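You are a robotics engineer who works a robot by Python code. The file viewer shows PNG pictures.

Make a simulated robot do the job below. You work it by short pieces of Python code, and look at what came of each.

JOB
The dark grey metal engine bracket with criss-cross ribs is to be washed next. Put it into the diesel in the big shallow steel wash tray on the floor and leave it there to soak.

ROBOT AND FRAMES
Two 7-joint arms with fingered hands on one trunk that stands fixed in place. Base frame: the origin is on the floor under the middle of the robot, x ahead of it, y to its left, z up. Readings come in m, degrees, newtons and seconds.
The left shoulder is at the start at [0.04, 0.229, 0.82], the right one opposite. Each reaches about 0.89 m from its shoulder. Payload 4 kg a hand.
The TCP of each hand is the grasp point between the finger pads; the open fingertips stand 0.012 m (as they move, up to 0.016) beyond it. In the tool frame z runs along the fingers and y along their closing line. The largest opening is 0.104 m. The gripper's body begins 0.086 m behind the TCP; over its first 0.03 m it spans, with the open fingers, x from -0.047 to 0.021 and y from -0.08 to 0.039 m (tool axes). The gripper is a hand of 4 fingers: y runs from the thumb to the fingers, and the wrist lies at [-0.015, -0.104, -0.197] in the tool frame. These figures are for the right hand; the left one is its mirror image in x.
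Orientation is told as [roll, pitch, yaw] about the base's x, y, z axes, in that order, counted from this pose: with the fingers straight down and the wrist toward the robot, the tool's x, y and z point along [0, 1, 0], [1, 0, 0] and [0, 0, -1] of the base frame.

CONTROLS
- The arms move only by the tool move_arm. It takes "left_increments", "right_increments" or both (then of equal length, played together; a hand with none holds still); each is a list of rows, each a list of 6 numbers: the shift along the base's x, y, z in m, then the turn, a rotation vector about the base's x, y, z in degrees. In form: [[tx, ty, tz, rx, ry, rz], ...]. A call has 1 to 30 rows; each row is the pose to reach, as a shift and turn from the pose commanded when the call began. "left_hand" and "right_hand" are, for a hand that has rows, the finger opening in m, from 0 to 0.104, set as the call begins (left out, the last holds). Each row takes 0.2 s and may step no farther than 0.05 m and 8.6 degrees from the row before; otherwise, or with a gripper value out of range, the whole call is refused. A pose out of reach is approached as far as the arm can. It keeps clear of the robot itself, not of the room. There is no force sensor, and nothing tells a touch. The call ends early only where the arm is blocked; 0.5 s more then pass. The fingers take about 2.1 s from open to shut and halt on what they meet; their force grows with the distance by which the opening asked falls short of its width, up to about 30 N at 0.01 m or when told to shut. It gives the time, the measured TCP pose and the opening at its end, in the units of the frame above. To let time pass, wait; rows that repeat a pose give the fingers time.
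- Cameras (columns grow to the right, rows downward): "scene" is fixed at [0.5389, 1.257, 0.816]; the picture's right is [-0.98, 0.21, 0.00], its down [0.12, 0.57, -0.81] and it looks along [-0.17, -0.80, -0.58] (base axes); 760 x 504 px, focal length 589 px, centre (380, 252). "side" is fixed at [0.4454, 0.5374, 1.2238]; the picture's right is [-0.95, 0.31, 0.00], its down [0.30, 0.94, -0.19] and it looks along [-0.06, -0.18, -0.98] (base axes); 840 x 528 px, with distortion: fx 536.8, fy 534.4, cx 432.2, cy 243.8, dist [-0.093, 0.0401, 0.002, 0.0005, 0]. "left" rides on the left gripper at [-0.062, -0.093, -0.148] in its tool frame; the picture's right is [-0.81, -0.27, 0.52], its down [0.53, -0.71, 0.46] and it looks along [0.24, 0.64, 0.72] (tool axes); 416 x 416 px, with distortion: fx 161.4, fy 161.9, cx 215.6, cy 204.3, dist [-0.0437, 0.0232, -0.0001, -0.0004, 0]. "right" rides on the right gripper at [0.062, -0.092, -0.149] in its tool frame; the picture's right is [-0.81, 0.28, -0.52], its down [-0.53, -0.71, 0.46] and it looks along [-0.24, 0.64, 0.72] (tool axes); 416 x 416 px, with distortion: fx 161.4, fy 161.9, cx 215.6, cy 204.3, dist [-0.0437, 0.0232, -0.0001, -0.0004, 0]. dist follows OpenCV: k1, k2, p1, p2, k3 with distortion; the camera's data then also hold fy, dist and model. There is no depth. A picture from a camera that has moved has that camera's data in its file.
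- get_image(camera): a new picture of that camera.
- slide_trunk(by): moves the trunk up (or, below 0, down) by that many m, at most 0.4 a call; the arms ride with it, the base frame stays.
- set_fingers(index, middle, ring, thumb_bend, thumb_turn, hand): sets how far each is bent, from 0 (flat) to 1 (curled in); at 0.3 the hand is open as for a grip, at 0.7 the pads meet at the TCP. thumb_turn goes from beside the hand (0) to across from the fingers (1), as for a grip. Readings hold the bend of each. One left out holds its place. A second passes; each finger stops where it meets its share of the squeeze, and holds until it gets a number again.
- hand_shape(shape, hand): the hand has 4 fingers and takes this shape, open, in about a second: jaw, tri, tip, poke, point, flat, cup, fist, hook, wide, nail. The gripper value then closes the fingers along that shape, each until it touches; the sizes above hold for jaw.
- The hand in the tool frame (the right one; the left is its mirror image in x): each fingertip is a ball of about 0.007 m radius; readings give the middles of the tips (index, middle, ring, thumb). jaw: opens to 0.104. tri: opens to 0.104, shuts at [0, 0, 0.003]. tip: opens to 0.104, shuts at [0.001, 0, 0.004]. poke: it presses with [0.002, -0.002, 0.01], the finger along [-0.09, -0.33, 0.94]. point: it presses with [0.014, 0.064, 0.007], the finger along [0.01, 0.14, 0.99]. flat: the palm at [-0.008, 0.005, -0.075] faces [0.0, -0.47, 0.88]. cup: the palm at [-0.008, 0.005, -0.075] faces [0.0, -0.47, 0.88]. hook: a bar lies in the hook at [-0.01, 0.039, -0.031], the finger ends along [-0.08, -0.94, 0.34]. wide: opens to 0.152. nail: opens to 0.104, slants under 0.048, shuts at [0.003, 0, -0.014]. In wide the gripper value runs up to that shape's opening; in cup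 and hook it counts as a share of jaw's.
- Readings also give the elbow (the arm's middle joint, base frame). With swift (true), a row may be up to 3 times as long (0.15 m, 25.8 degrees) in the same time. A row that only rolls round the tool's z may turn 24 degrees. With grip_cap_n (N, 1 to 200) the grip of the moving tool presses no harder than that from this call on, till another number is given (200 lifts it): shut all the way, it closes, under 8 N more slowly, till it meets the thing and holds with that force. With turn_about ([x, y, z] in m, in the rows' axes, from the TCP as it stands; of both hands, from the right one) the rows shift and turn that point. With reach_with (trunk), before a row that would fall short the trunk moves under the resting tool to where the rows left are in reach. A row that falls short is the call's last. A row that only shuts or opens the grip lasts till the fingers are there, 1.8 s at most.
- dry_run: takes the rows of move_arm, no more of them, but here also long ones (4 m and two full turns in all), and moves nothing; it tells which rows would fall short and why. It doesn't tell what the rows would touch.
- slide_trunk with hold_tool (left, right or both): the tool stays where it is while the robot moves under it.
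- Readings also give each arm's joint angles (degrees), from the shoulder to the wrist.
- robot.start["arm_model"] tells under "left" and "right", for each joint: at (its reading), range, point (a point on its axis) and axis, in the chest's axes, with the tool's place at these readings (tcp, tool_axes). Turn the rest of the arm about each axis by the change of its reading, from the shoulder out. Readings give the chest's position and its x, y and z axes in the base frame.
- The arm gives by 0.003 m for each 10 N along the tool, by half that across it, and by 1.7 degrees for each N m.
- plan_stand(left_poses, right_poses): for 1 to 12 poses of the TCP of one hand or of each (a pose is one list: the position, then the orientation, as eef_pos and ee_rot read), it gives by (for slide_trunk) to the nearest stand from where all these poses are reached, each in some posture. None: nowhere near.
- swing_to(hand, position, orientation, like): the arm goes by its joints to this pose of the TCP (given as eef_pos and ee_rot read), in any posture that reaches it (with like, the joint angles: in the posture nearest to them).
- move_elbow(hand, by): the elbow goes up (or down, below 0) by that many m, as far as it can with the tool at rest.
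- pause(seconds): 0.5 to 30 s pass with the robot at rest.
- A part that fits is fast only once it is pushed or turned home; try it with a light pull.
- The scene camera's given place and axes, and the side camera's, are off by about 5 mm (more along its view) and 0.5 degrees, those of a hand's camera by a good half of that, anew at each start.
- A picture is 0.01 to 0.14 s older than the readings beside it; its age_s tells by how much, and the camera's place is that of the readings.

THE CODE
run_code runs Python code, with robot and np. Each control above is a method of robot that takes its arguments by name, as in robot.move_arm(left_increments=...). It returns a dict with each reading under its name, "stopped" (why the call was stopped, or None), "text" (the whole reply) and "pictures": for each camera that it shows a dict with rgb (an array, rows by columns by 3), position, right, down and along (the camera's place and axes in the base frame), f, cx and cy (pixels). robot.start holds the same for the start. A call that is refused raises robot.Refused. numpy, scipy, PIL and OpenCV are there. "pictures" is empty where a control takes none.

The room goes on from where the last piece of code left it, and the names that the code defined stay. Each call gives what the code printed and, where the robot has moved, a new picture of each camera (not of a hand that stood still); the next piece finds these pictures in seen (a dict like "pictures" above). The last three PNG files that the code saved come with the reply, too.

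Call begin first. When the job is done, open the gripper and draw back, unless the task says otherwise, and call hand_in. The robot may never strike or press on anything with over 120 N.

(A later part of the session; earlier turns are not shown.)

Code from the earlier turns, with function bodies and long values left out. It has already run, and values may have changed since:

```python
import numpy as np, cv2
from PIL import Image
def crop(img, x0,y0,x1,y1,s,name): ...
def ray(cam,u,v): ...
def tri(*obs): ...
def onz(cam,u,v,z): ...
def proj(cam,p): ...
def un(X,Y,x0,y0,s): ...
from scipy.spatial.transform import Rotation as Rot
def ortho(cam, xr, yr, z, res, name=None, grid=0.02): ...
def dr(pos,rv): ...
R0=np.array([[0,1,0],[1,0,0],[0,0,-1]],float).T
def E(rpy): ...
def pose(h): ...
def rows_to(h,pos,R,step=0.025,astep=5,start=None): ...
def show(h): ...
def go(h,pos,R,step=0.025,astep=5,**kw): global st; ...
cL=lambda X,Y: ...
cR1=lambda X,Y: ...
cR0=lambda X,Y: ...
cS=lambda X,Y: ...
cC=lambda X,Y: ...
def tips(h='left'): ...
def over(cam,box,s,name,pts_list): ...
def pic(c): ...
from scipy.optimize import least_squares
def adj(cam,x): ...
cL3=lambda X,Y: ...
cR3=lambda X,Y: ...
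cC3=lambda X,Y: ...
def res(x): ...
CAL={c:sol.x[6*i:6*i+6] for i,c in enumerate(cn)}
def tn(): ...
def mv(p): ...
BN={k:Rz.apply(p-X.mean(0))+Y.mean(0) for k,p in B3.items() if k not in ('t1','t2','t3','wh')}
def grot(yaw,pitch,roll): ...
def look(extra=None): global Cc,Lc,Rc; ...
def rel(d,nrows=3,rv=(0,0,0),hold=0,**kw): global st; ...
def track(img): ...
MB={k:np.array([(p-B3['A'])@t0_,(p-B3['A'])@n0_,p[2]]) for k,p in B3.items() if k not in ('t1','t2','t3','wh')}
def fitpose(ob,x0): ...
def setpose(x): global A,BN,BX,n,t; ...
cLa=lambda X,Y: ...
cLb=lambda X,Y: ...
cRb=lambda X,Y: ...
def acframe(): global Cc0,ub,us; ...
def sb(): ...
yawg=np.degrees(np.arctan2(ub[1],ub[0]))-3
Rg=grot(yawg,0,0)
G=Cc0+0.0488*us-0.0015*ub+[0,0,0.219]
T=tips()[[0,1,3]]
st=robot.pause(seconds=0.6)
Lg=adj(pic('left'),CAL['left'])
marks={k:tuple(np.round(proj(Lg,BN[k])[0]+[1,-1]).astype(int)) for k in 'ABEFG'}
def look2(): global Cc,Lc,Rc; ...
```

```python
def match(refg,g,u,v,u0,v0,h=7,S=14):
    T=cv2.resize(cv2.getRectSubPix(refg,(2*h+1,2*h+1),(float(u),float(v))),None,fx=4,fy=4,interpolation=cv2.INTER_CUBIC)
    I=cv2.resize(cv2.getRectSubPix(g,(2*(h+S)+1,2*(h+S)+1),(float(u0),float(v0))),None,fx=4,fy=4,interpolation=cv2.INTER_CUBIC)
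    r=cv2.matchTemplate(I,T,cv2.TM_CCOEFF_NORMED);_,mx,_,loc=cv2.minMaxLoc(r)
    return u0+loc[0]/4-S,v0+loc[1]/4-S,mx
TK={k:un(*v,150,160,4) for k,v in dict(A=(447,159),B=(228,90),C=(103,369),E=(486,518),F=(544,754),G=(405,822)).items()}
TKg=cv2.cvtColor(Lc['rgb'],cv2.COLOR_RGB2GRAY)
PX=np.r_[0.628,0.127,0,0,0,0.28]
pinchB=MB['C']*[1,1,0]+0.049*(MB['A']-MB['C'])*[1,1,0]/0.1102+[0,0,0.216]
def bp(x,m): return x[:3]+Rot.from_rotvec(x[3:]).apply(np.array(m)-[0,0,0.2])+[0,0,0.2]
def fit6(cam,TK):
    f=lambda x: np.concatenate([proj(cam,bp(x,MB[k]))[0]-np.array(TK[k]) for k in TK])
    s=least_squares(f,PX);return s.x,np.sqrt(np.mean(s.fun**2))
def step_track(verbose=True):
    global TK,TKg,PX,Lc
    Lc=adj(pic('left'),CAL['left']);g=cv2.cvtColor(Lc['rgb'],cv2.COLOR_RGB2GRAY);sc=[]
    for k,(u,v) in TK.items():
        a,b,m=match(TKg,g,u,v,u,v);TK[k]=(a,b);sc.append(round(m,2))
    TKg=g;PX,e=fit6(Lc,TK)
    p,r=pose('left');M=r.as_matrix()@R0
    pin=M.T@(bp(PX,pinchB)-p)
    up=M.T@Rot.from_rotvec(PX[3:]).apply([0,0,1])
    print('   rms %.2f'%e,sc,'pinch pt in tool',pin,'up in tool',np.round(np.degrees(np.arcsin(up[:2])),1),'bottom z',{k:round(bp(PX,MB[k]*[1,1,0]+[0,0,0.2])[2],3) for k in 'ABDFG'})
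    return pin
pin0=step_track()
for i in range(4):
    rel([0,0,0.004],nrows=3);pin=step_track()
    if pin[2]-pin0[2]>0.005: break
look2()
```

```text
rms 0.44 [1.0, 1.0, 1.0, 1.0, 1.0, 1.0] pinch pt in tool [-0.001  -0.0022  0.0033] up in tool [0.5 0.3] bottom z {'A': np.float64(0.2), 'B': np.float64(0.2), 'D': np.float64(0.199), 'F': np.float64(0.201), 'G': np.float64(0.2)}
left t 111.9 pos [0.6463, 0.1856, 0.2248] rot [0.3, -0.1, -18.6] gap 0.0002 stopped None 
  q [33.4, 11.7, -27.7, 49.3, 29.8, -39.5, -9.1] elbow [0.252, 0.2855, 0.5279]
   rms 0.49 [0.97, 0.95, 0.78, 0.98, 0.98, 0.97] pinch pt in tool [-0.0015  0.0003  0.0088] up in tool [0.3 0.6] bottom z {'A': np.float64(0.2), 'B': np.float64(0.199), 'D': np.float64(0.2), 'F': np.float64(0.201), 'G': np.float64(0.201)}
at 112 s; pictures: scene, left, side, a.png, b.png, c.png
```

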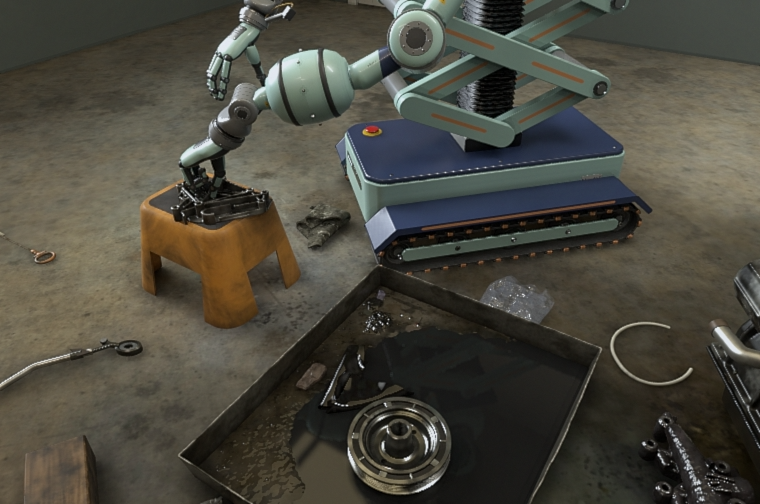

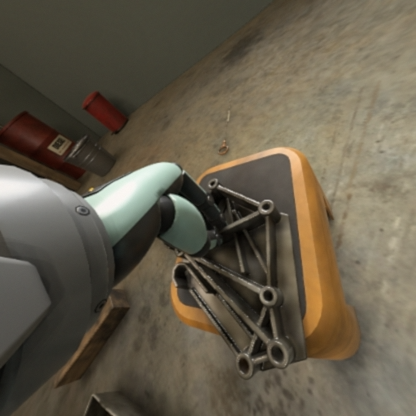

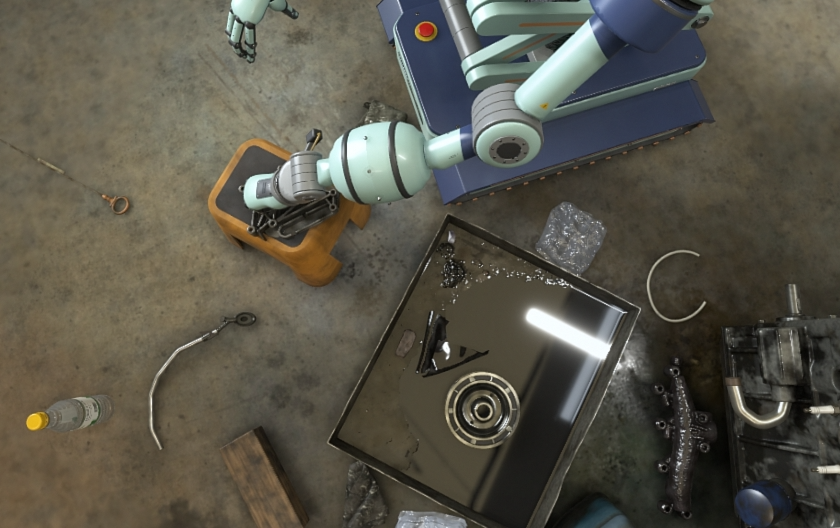

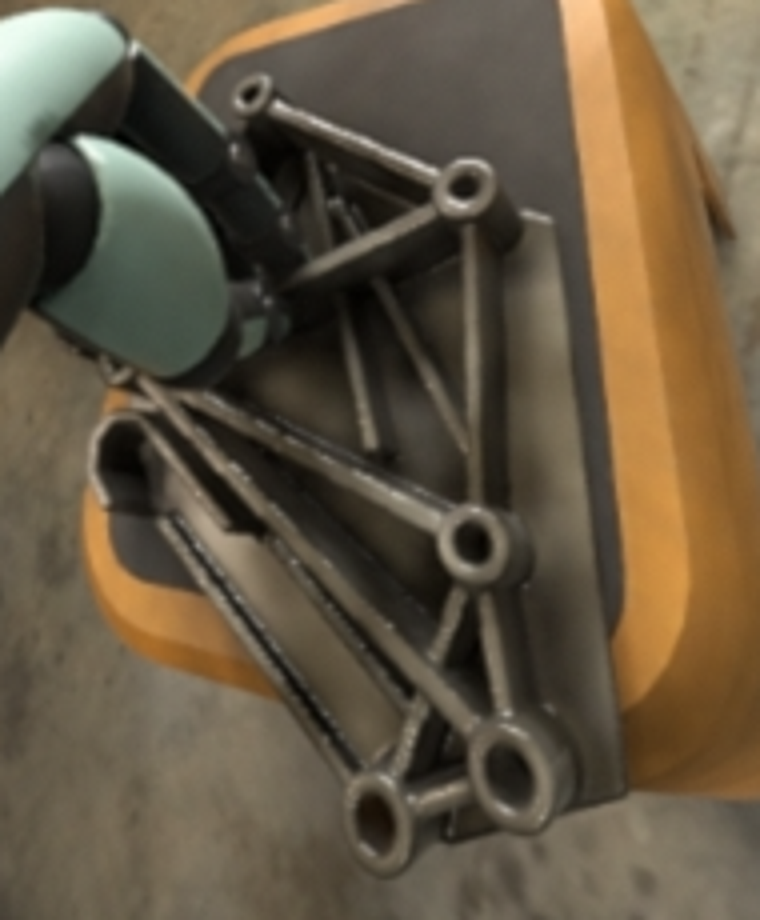

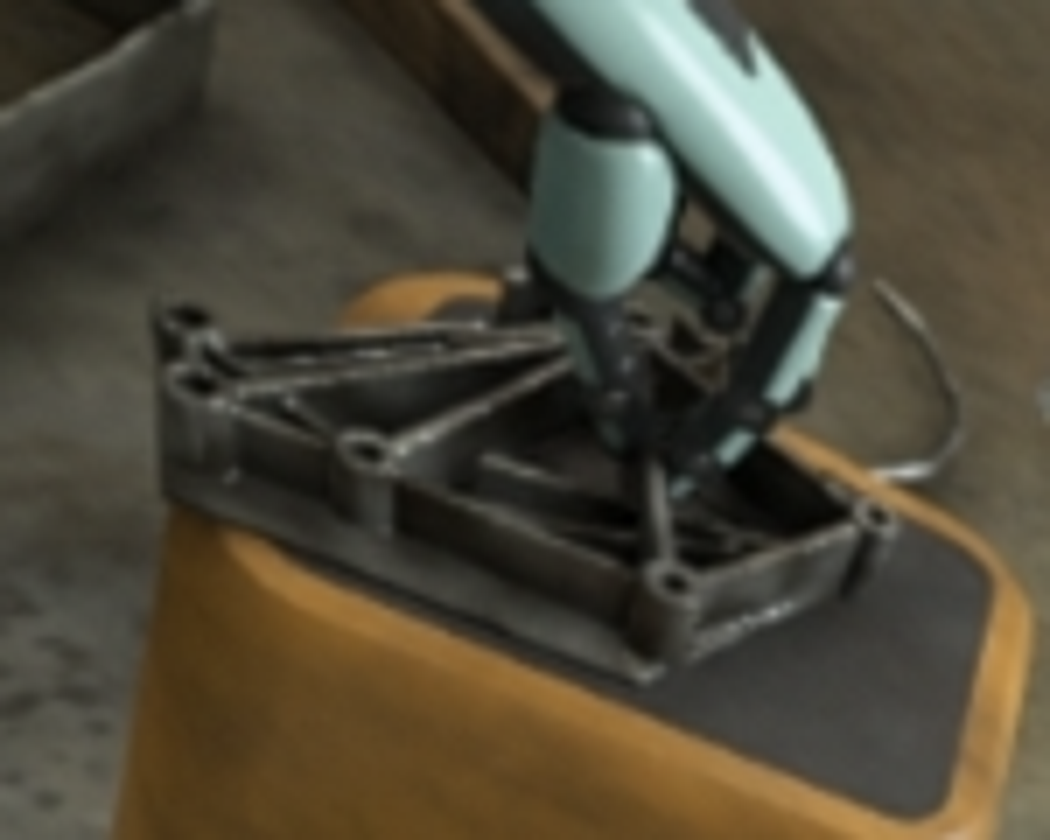

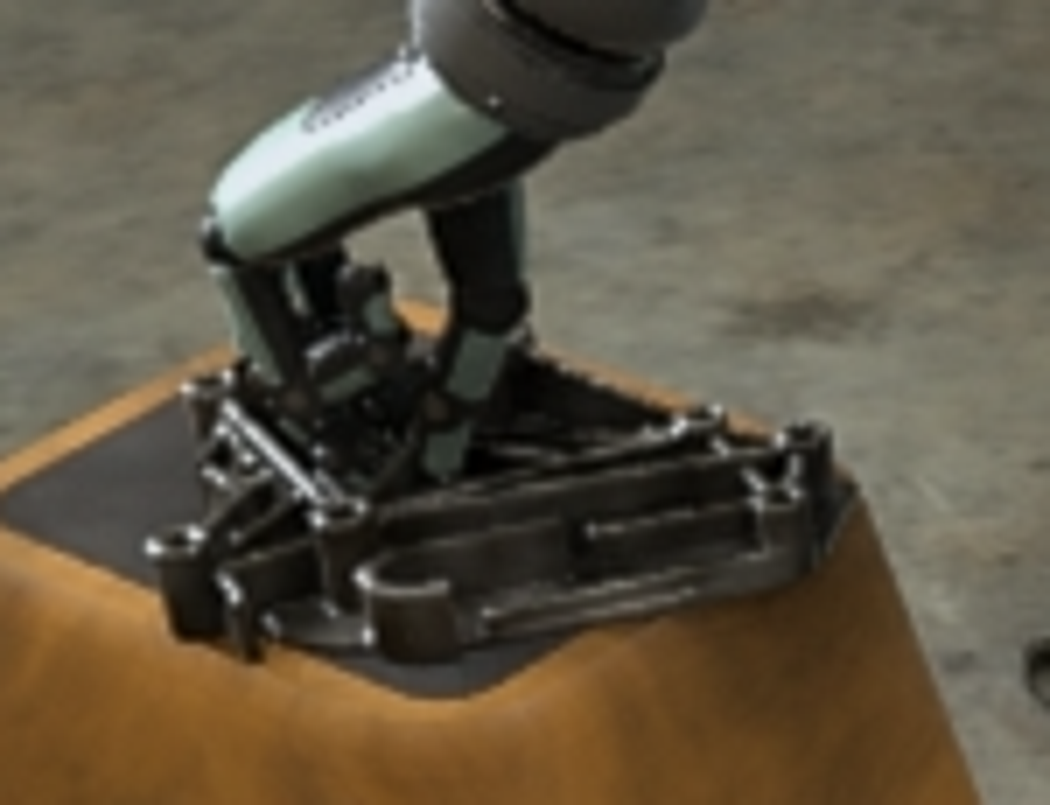

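```python
def zoom(cam,center,half,s,gam=0.55,dots=None):
    u,v=np.round(proj(cam,center)[0]).astype(int)
    x0,y0=u-half,v-half
    im=cv2.resize(cam['rgb'][y0:v+half,x0:u+half],None,fx=s,fy=s,interpolation=cv2.INTER_LANCZOS4)
    im=(255*np.clip(im/200.,0,1)**gam).astype(np.uint8)
    if dots is not None:
        for a,b in proj(cam,dots): cv2.circle(im,(int((a-x0+.5)*s),int((b-y0+.5)*s)),3,(255,0,0),-1)
    return im
print(st['left_fingertips'],st['left_bend'])
p=np.array(st['left_eef_pos']);T=tips()[[0,1,3]]
Image.fromarray(np.hstack([zoom(Lc,p,40,9,dots=T),zoom(Rc,p,24,15,dots=T)])).save('a.png')
Image.fromarray(np.hstack([zoom(Cc,p,30,12,dots=T),zoom(Lg,[0.6259,0.1966,0.2191],40,9)])).save('b.png')
```

```text
[[-0.0078, 0.0028, 0.0033], [0.0093, 0.0053, 0.004], [0.025, -0.0034, -0.0646], [0.0039, -0.0034, 0.0016]] [0.71, 0.71, 1.0, 0.7, 1.0]
at 112 s; pictures: a.png, b.png
```

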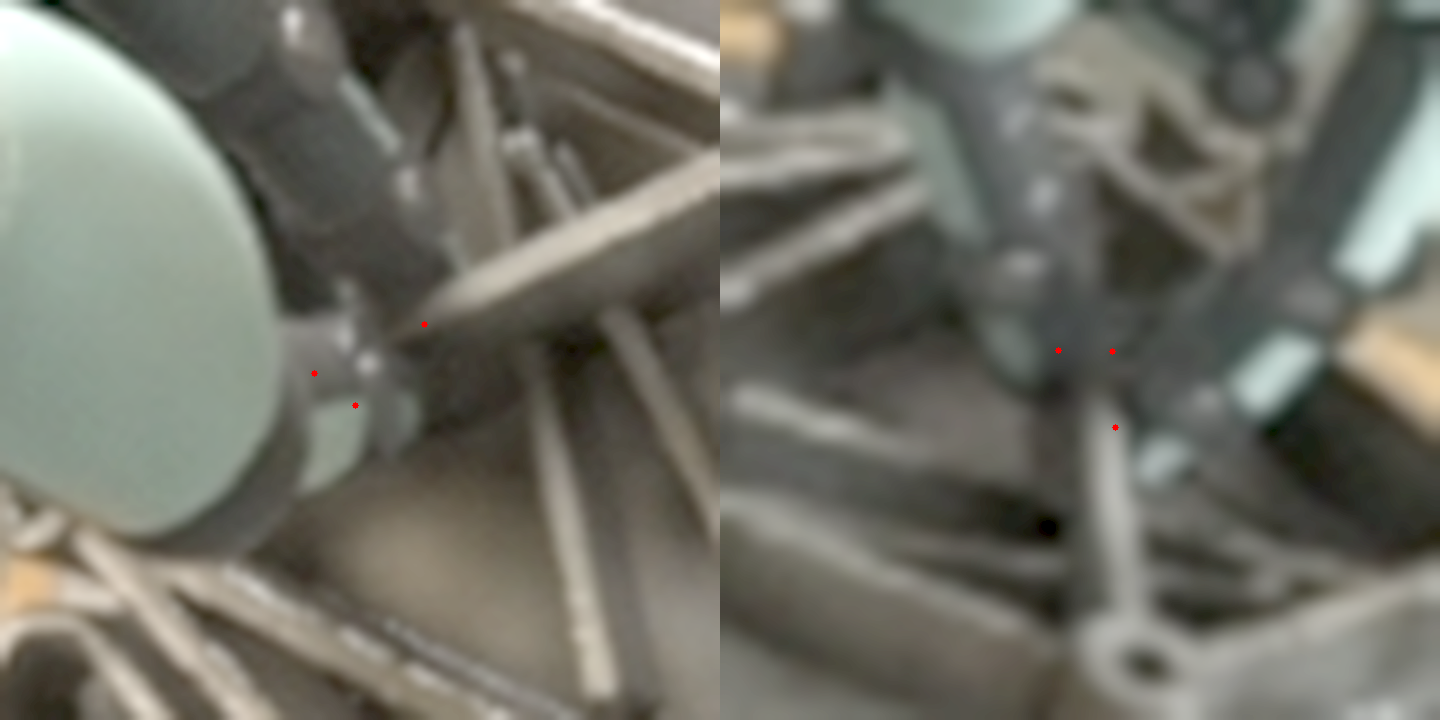

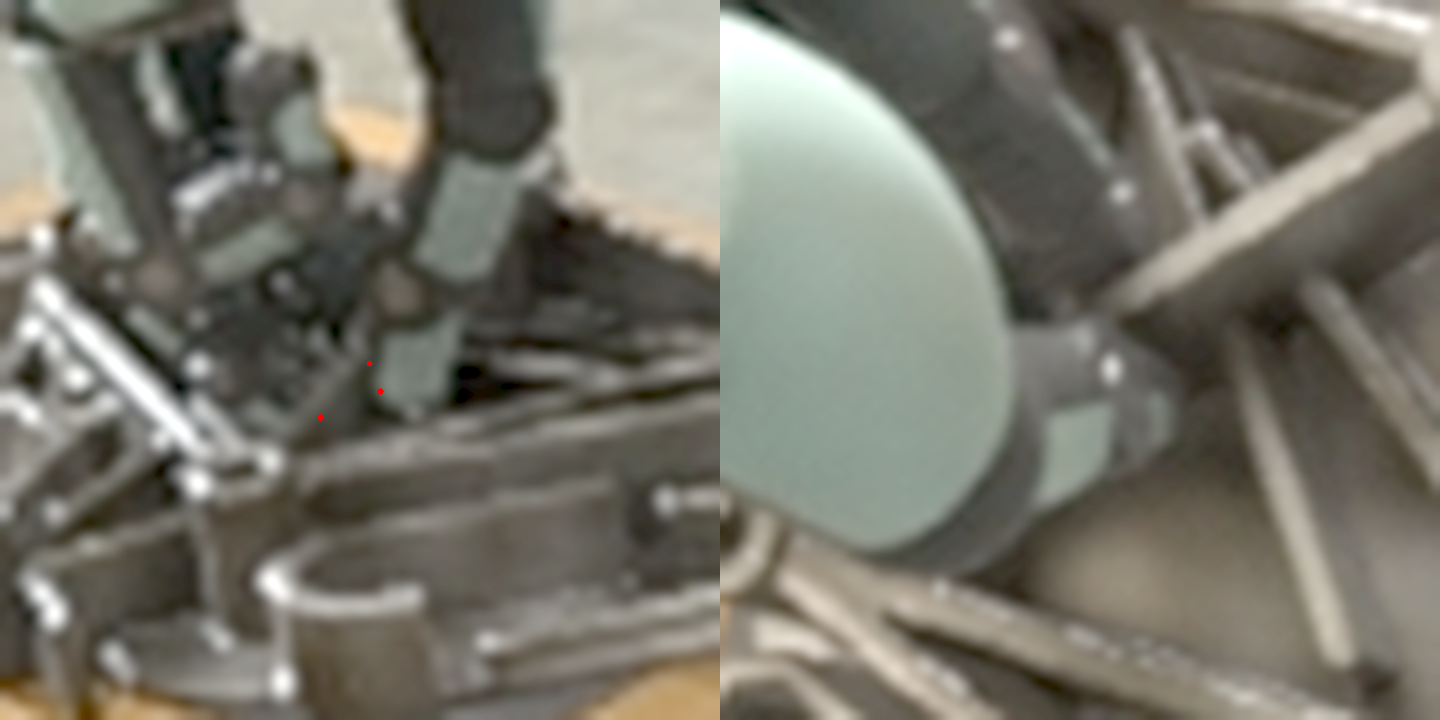

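```python
for i in range(4):
    rel([0,0,0.002],nrows=2);pin=step_track();print('   ',st['left_fingertips'][0],st['left_fingertips'][1],st['left_fingertips'][3])
    if pin[2]>0.0125: break
look2()
```

```text
left t 113.3 pos [0.6454, 0.1847, 0.225] rot [0.3, 0.0, -18.9] gap 0.0002 stopped None 
  q [33.2, 11.9, -27.7, 49.8, 29.8, -39.8, -9.1] elbow [0.2485, 0.2859, 0.5248]
   rms 0.51 [0.99, 0.99, 0.97, 1.0, 1.0, 0.99] pinch pt in tool [-0.001   0.0007  0.0086] up in tool [0.3 0.5] bottom z {'A': np.float64(0.2), 'B': np.float64(0.2), 'D': np.float64(0.2), 'F': np.float64(0.201), 'G': np.float64(0.201)}
    [-0.0078, 0.0028, 0.0033] [0.0093, 0.0053, 0.004] [0.0025, -0.0039, 0.0013]
left t 114.0 pos [0.6452, 0.1849, 0.2266] rot [0.3, 0.0, -18.9] gap 0.0002 stopped None 
  q [33.0, 12.2, -27.7, 50.5, 29.8, -40.2, -8.9] elbow [0.2508, 0.2891, 0.5259]
   rms 0.49 [0.98, 0.98, 0.97, 0.99, 0.99, 0.99] pinch pt in tool [-0.0004 -0.001   0.0115] up in tool [0.3 0.3] bottom z {'A': np.float64(0.199), 'B': np.float64(0.199), 'D': np.float64(0.199), 'F': np.float64(0.2), 'G': np.float64(0.2)}
    [-0.0078, 0.0028, 0.0033] [0.0093, 0.0053, 0.004] [0.0025, -0.0039, 0.0013]
left t 114.8 pos [0.647, 0.1866, 0.2267] rot [0.2, 0.2, -18.7] gap 0.0002 stopped None 
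  q [33.1, 12.2, -27.6, 50.5, 29.9, -40.4, -8.9] elbow [0.2483, 0.288, 0.526]
   rms 0.45 [1.0, 0.98, 0.98, 0.99, 1.0, 0.99] pinch pt in tool [-0.0027 -0.002   0.0097] up in tool [0.4 1.2] bottom z {'A': np.float64(0.201), 'B': np.float64(0.2), 'D': np.float64(0.2), 'F': np.float64(0.204), 'G': np.float64(0.204)}
    [-0.0078, 0.0028, 0.0033] [0.0093, 0.0053, 0.004] [0.0025, -0.0039, 0.0013]
left t 115.4 pos [0.6455, 0.1865, 0.2296] rot [0.2, 0.2, -18.7] gap 0.0002 stopped None 
  q [33.0, 12.3, -27.6, 51.2, 29.7, -40.8, -8.6] elbow [0.2454, 0.2925, 0.5249]
   rms 0.47 [0.99, 0.99, 0.94, 1.0, 0.99, 0.99] pinch pt in tool [-0.0007 -0.001   0.0113] up in tool [-0.   2.6] bottom z {'A': np.float64(0.202), 'B': np.float64(0.199), 'D': np.float64(0.2), 'F': np.float64(0.207), 'G': np.float64(0.208)}
    [-0.0078, 0.0028, 0.0033] [0.0093, 0.0053, 0.004] [0.0025, -0.0039, 0.0013]
at 115 s; pictures: scene, left, side, a.png, b.png, c.png
```

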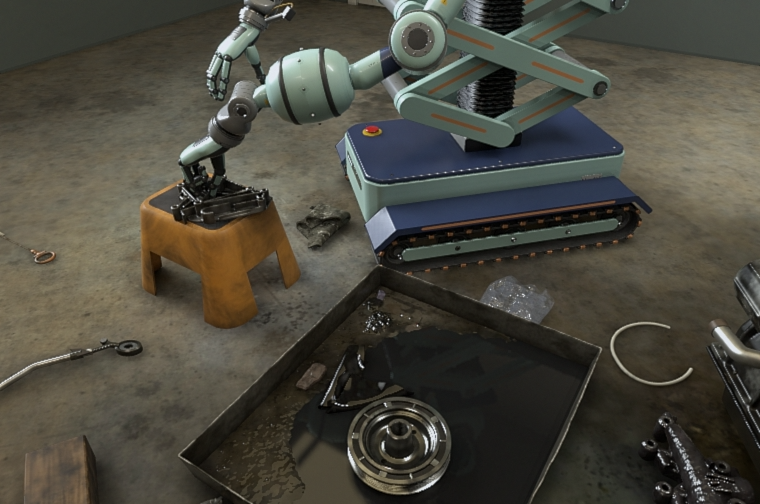

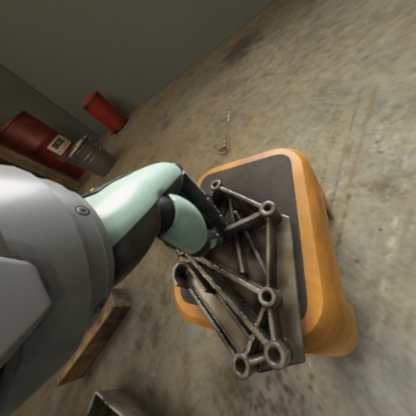

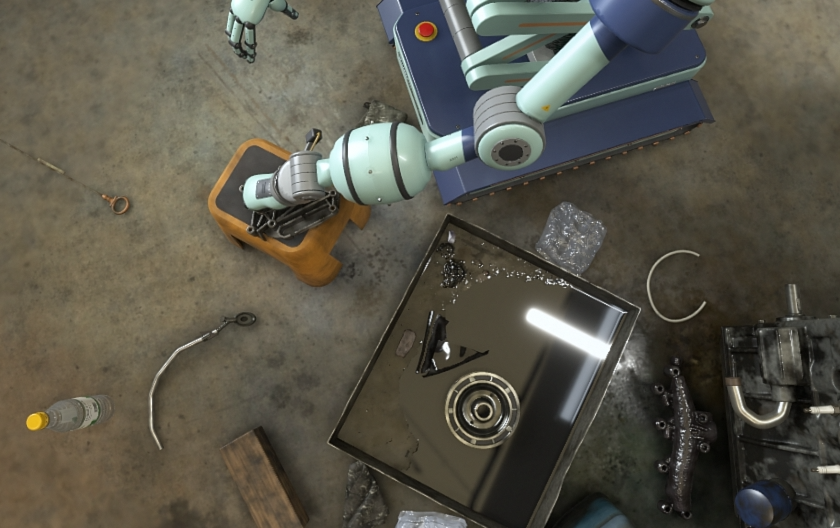

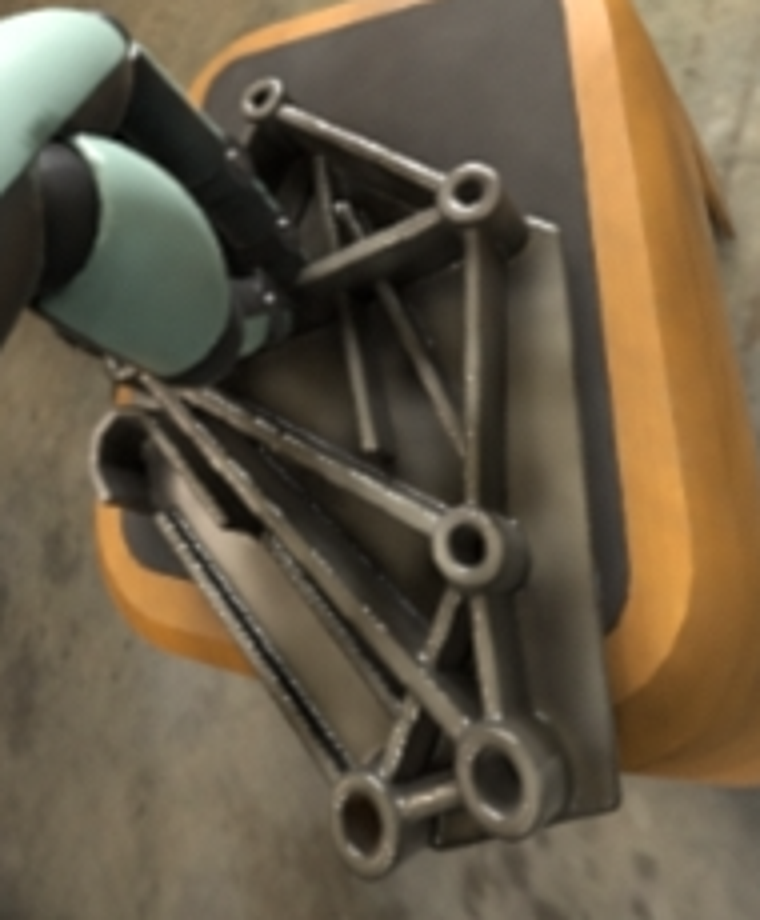

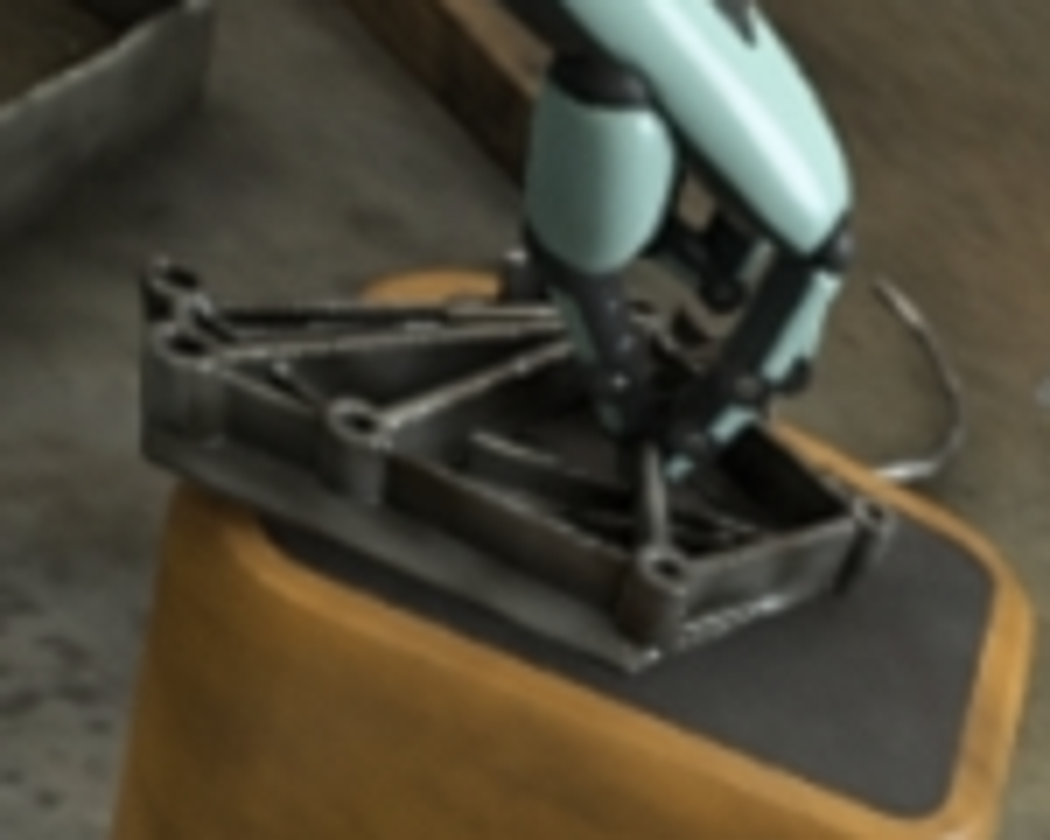

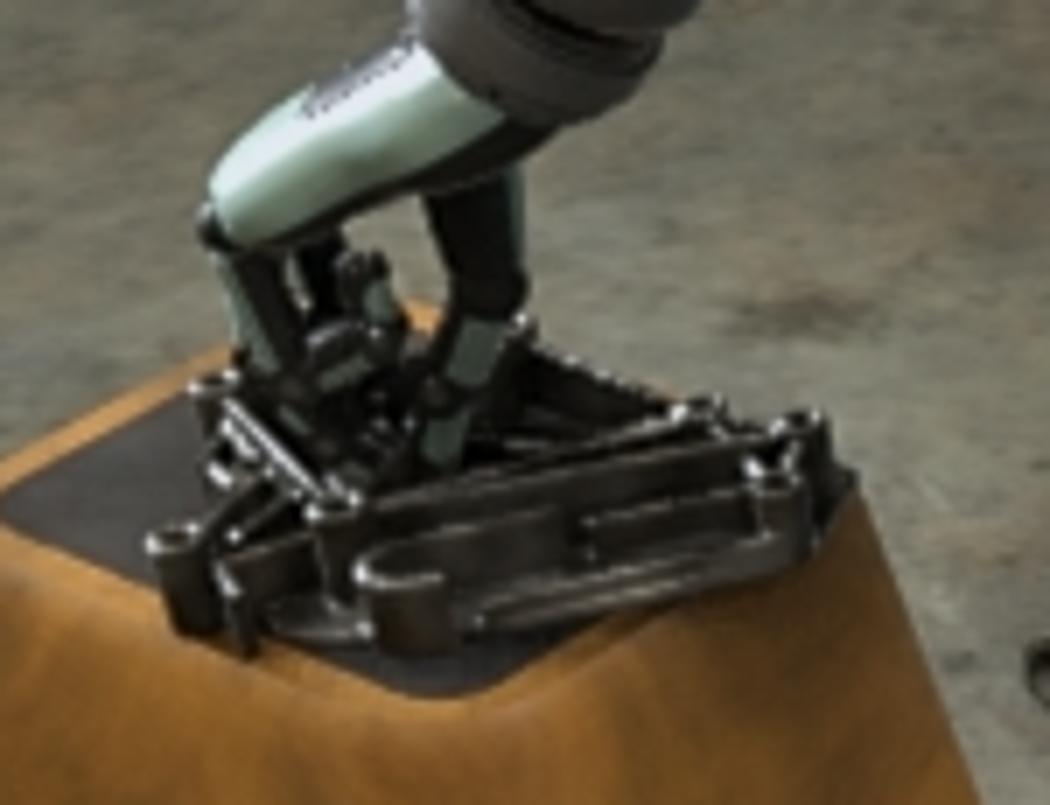

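```python
for i in range(6):
    rel([0,0,0.002],nrows=2);pin=step_track()
    if pin[2]>0.0145: break
look2()
```

```text
left t 116.3 pos [0.6465, 0.1857, 0.2318] rot [0.3, 0.1, -18.8] gap 0.0002 stopped None 
  q [32.7, 12.5, -27.6, 52.1, 29.3, -41.4, -8.1] elbow [0.2468, 0.2876, 0.5255]
   rms 0.47 [0.99, 0.99, 0.95, 1.0, 0.99, 0.99] pinch pt in tool [-0.0026 -0.0021  0.009 ] up in tool [-0.3  4.2] bottom z {'A': np.float64(0.207), 'B': np.float64(0.202), 'D': np.float64(0.204), 'F': np.float64(0.215), 'G': np.float64(0.215)}
left t 117.1 pos [0.6452, 0.1861, 0.2359] rot [0.2, 0.1, -18.8] gap 0.0002 stopped None 
  q [32.4, 12.9, -27.5, 53.4, 29.2, -42.2, -7.7] elbow [0.242, 0.2936, 0.5239]
   rms 6.50 [0.95, 0.92, 0.55, 0.99, 0.69, 0.93] pinch pt in tool [-0.0021 -0.0043  0.0104] up in tool [-1.2 -3.2] bottom z {'A': np.float64(0.208), 'B': np.float64(0.213), 'D': np.float64(0.214), 'F': np.float64(0.204), 'G': np.float64(0.204)}
left t 118.0 pos [0.646, 0.1858, 0.2394] rot [0.2, 0.1, -18.8] gap 0.0002 stopped None 
  q [32.4, 12.9, -27.5, 53.9, 29.0, -42.7, -7.4] elbow [0.242, 0.2931, 0.5268]
   rms 6.64 [0.98, 0.98, 0.99, 0.99, 0.96, 1.0] pinch pt in tool [-0.002  -0.0057  0.0107] up in tool [-0.1 -1.7] bottom z {'A': np.float64(0.212), 'B': np.float64(0.214), 'D': np.float64(0.214), 'F': np.float64(0.21), 'G': np.float64(0.21)}
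left t 118.7 pos [0.6461, 0.1858, 0.2401] rot [0.2, 0.1, -18.8] gap 0.0002 stopped None 
  q [32.5, 13.0, -27.4, 54.1, 29.1, -42.9, -7.4] elbow [0.2448, 0.2908, 0.529]
   rms 6.77 [0.99, 0.98, 0.98, 0.99, 0.98, 0.99] pinch pt in tool [-0.0018 -0.0042  0.0108] up in tool [-0.9 -2.1] bottom z {'A': np.float64(0.212), 'B': np.float64(0.215), 'D': np.float64(0.216), 'F': np.float64(0.209), 'G': np.float64(0.21)}
left t 119.3 pos [0.6459, 0.1856, 0.2415] rot [0.3, 0.1, -18.7] gap 0.0002 stopped None 
  q [32.4, 13.1, -27.4, 54.5, 28.9, -43.2, -7.2] elbow [0.2448, 0.2908, 0.529]
   rms 6.89 [0.99, 0.99, 0.99, 1.0, 0.98, 1.0] pinch pt in tool [-0.0013 -0.0048  0.0099] up in tool [-0.5 -2. ] bottom z {'A': np.float64(0.215), 'B': np.float64(0.218), 'D': np.float64(0.218), 'F': np.float64(0.212), 'G': np.float64(0.212)}
left t 119.9 pos [0.6461, 0.1869, 0.2432] rot [0.2, 0.0, -18.8] gap 0.0002 stopped None 
  q [32.2, 13.3, -27.4, 55.2, 28.8, -43.6, -6.9] elbow [0.2424, 0.2932, 0.5225]
   rms 6.72 [0.99, 0.99, 0.98, 1.0, 0.99, 1.0] pinch pt in tool [-0.0024 -0.0039  0.0099] up in tool [-0.5 -2. ] bottom z {'A': np.float64(0.216), 'B': np.float64(0.219), 'D': np.float64(0.22), 'F': np.float64(0.213), 'G': np.float64(0.214)}
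at 120 s; pictures: scene, left, side, a.png, b.png, c.png
```

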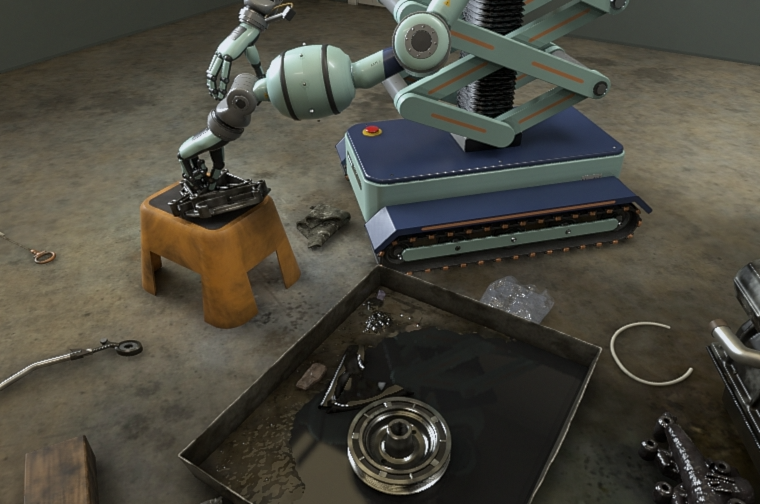

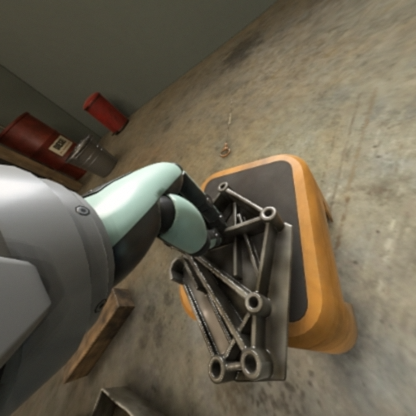

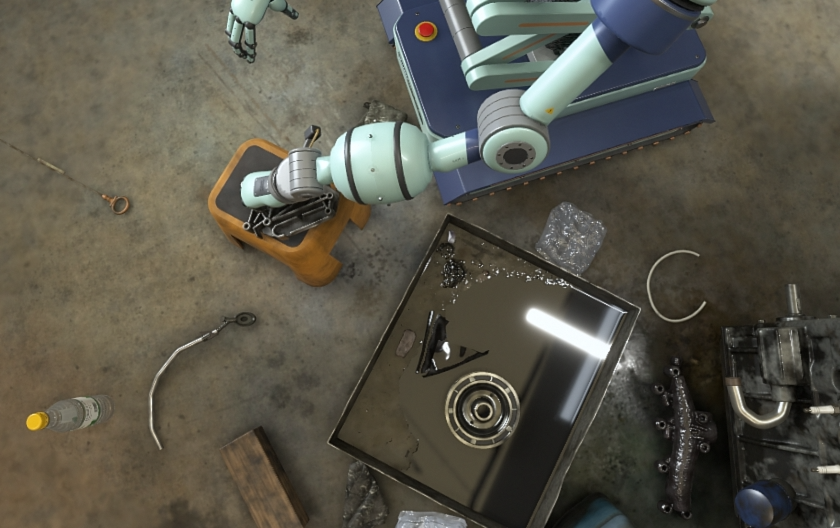

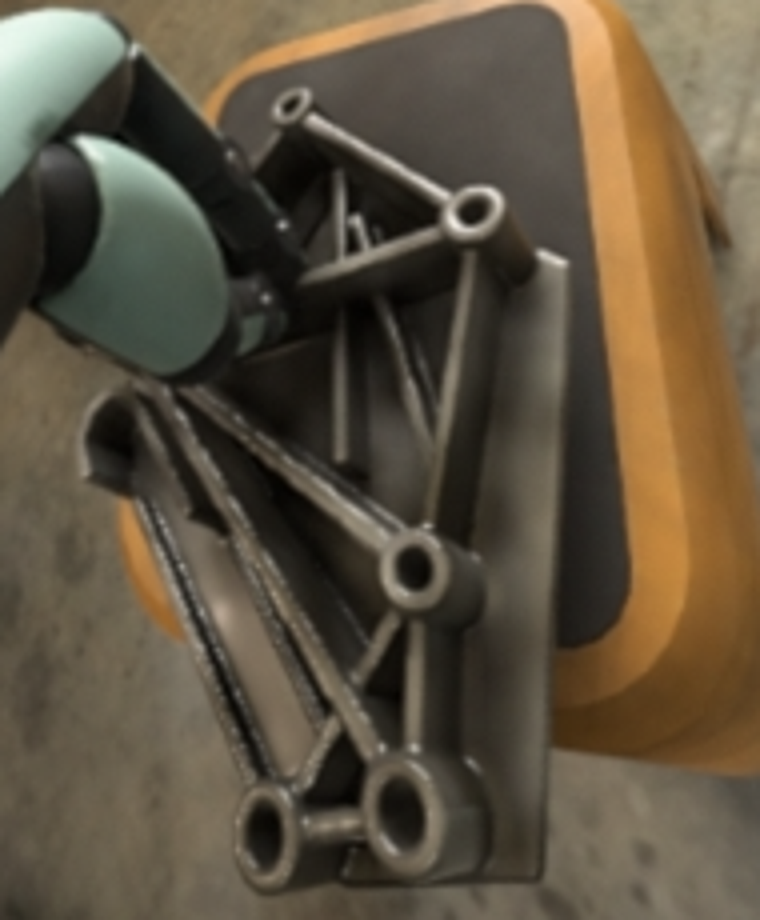

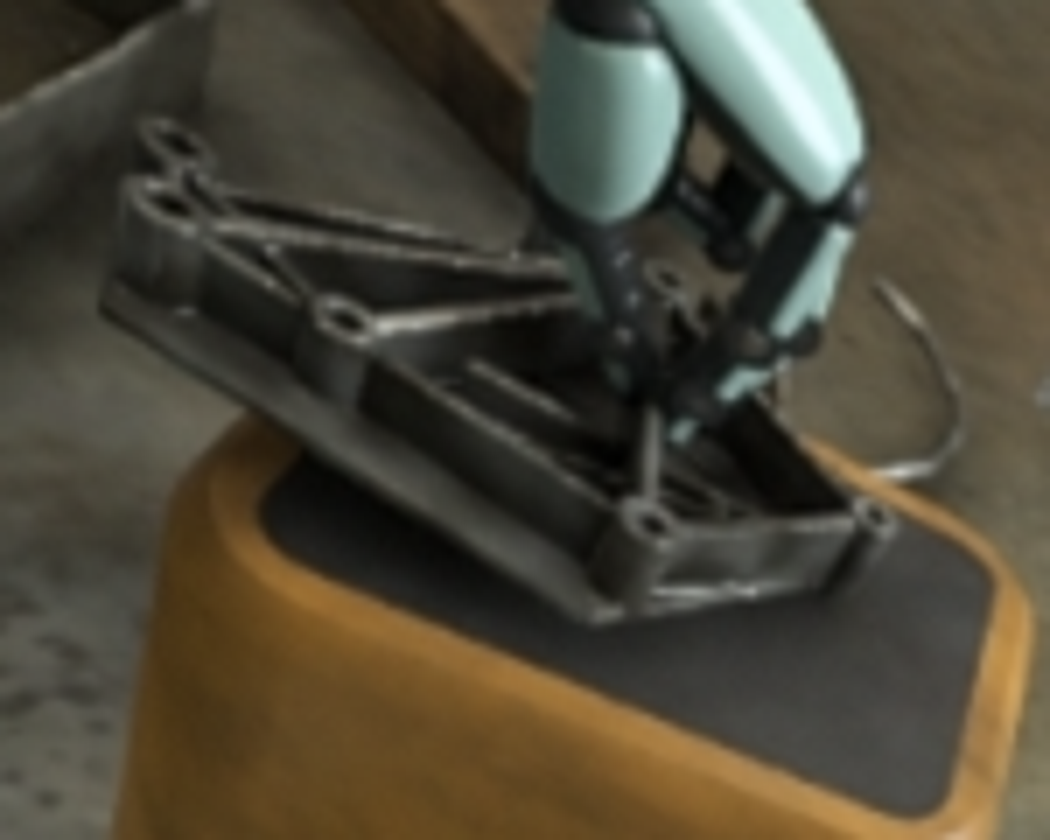

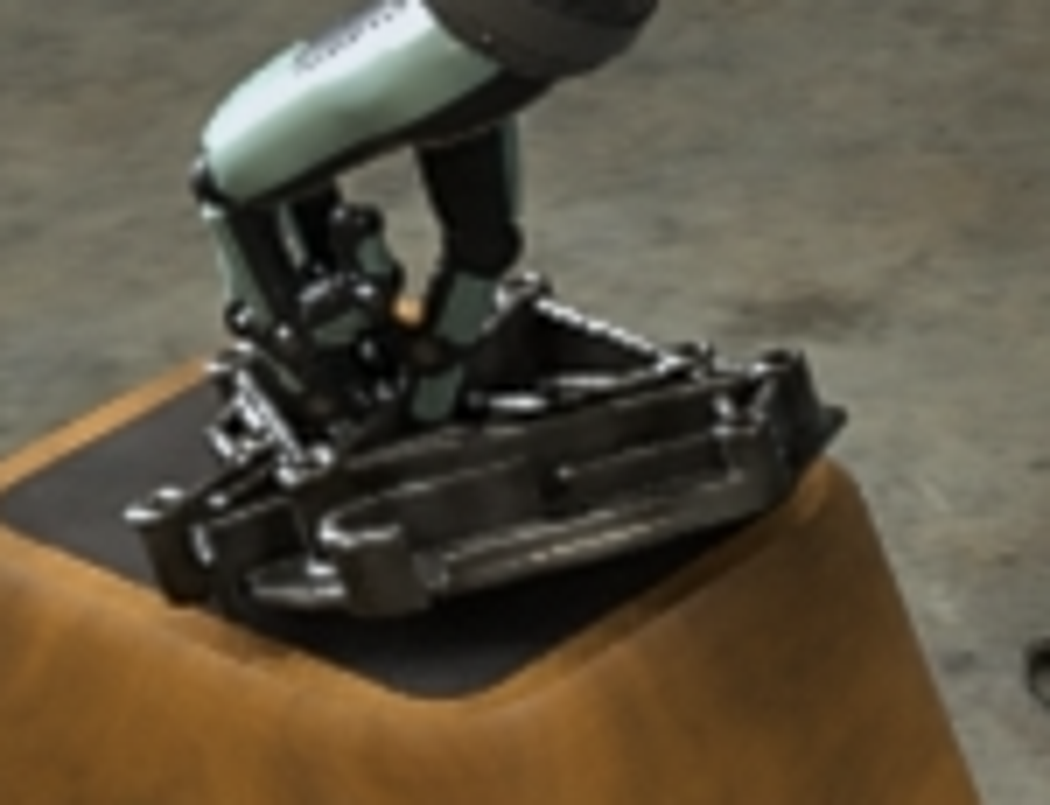

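```python
TK={k:un(*v,150,160,4) for k,v in dict(A=(473,211),B=(292,105),E=(415,571),F=(400,812),G=(266,836)).items()}
TKg=cv2.cvtColor(Lc['rgb'],cv2.COLOR_RGB2GRAY)
ob=[(k,Lc,v) for k,v in TK.items()]
ob+=[(k,Rc,un(*v,50,60,7)) for k,v in dict(A=(650,523),B=(872,515),E=(346,319),F=(170,203),G=(176,145)).items()]
ob+=[(k,Cc,un(*v,150,130,7)) for k,v in dict(A=(520,290),D=(155,505),C=(305,462),F=(783,362),G=(742,405)).items()]
s=least_squares(lambda x: np.concatenate([proj(c,bp(x,MB[k]))[0]-np.array(v) for k,c,v in ob]),PX);PX=s.x
print(np.sqrt(np.mean(s.fun**2)),PX,np.degrees(PX[3:]))
print({k:np.round(bp(PX,MB[k]*[1,1,0]+[0,0,0.2]),3) for k in 'ABCDFG'})
p,r=pose('left');M=r.as_matrix()@R0
Rb_=Rot.from_rotvec(PX[3:])
print('pinch',M.T@(bp(PX,pinchB)-p),'up',M.T@Rb_.apply([0,0,1]),'AC dir',M.T@(bp(PX,MB['C'])-bp(PX,MB['A']))/0.11)
usB=(MB['A']-MB['C'])*[1,1,0];usB/=np.linalg.norm(usB);ubB=np.array([-usB[1],usB[0],0])
def inB(q):
    m=Rb_.inv().apply(q-PX[:3]-[0,0,0.2])+[0,0,0.2];d=m-MB['C']
    return np.round([d@usB,d@ubB,m[2]],4)
for q in tips()[[0,1,3]]: print('tip s,b,z',inB(q))
T=tips()[[0,1,3]]
Image.fromarray(np.hstack([zoom(Lc,p,40,9,dots=T),zoom(Rc,p,24,15,dots=T)])).save('a.png')
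Image.fromarray(zoom(Cc,p,30,14,dots=T)).save('b.png')
pin=step_track()
```

```text
0.6706019470333561 [0.6106 0.1344 0.0172 0.0765 0.1458 0.071 ] [4.3828 8.3544 4.0661]
{'A': array([0.611, 0.134, 0.217]), 'B': array([0.693, 0.141, 0.205]), 'C': array([0.666, 0.23 , 0.216]), 'D': array([0.708, 0.223, 0.209]), 'F': array([0.54 , 0.22 , 0.234]), 'G': array([0.552, 0.246, 0.234])}
pinch [-0.0015 -0.002   0.011 ] up [-0.0161  0.1627 -0.9865] AC dir [ 0.9812  0.2034 -0.0096]
tip s,b,z [0.054  0.0028 0.2242]
tip s,b,z [0.0374 0.0051 0.2236]
tip s,b,z [ 0.044  -0.0034  0.2257]
   rms 0.31 [1.0, 1.0, 1.0, 1.0, 1.0] pinch pt in tool [-0.0019 -0.0018  0.0114] up in tool [0.4 9.4] bottom z {'A': np.float64(0.218), 'B': np.float64(0.206), 'D': np.float64(0.207), 'F': np.float64(0.234), 'G': np.float64(0.233)}
at 120 s; pictures: a.png, b.png
```

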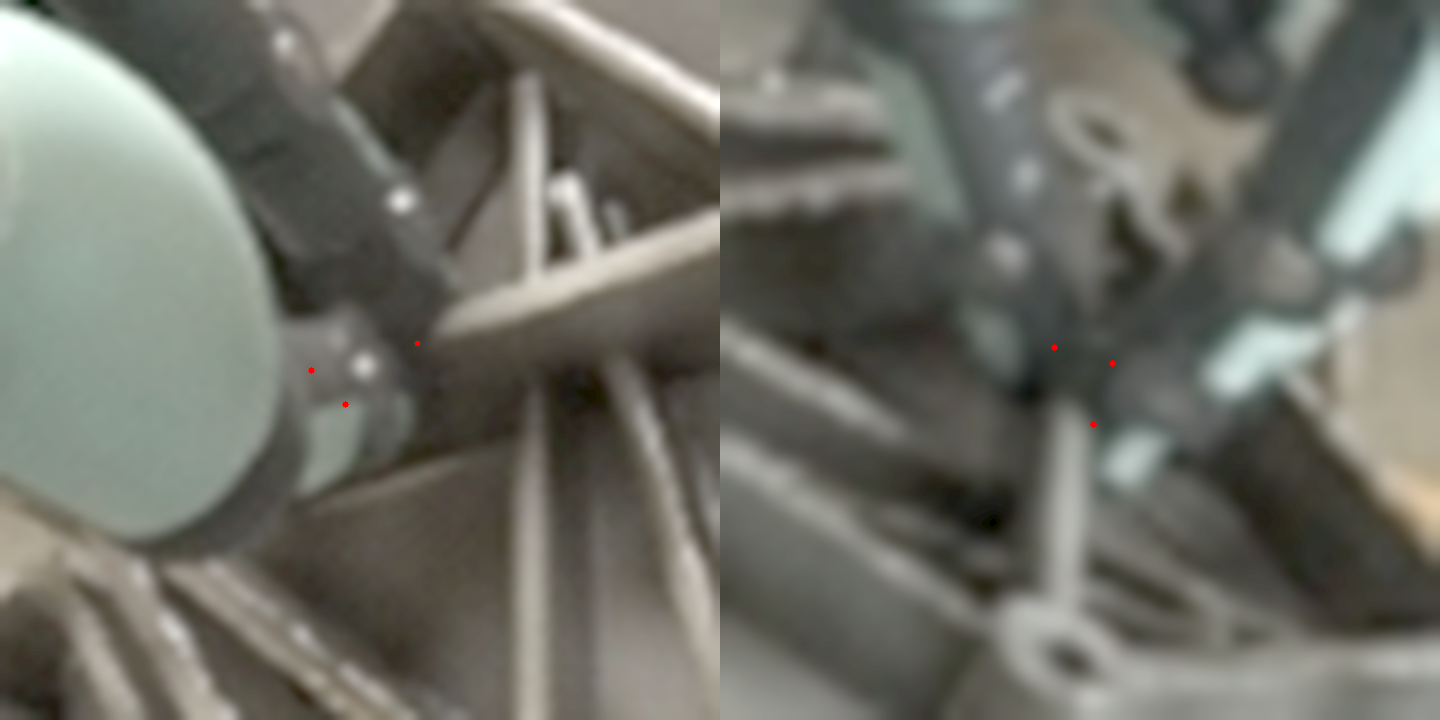

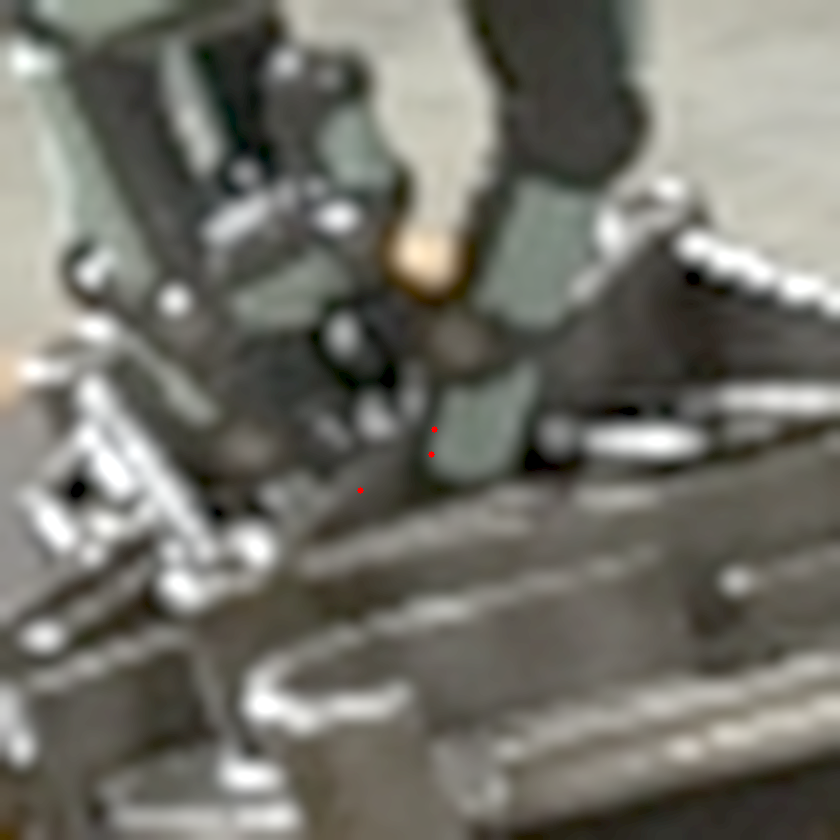

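```python
st=robot.pause(seconds=8);pin=step_track()
z=[0.012,0.003,0.015,0.003,0.015,0.003,0.003]
st=robot.move_arm(left_increments=[[0,0,a,0,0,0] for a in z]);show('left');pin=step_track()
if pin[2]<0.014:
    rows=[[0.012,0,0,0,0,0],[0,0,0,0,0,0],[0,-0.012,0,0,0,0],[0,0,0,0,0,0],[0,0,0,0,0,5],[0,0,0,0,0,0],[0,0,0,0,0,-5],[0,0,0,0,0,0],[0,0,0,0,0,0]]
    st=robot.move_arm(left_increments=rows);show('left');pin=step_track()
look2()
```

```text
rms 3.79 [0.94, 0.88, 0.53, 0.96, 0.41] pinch pt in tool [-0.0027 -0.0004  0.0076] up in tool [ 5.9 11.2] bottom z {'A': np.float64(0.228), 'B': np.float64(0.21), 'D': np.float64(0.204), 'F': np.float64(0.241), 'G': np.float64(0.238)}
left t 129.6 pos [0.6463, 0.1853, 0.2457] rot [0.2, 0.1, -18.7] gap 0.0002 stopped None 
  q [32.2, 13.3, -27.3, 55.9, 28.4, -44.2, -6.5] elbow [0.2424, 0.2932, 0.5225]
   rms 4.48 [0.97, 0.94, 0.95, 0.98, 0.98] pinch pt in tool [-0.0044 -0.0015  0.0099] up in tool [10.7 12.7] bottom z {'A': np.float64(0.234), 'B': np.float64(0.212), 'D': np.float64(0.199), 'F': np.float64(0.244), 'G': np.float64(0.238)}
left t 132.6 pos [0.646, 0.1857, 0.2455] rot [0.3, 0.3, -19.0] gap 0.0002 stopped None 
  q [32.4, 13.3, -27.4, 55.6, 28.8, -44.3, -7.0] elbow [0.249, 0.2963, 0.5251]
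   rms 2.41 [0.5, 0.72, 0.95, 0.79, 0.98] pinch pt in tool [-0.0089 -0.005   0.0186] up in tool [27.9 20.7] bottom z {'A': np.float64(0.246), 'B': np.float64(0.204), 'D': np.float64(0.17), 'F': np.float64(0.253), 'G': np.float64(0.239)}
at 133 s; pictures: scene, left, side, a.png, b.png, c.png
```

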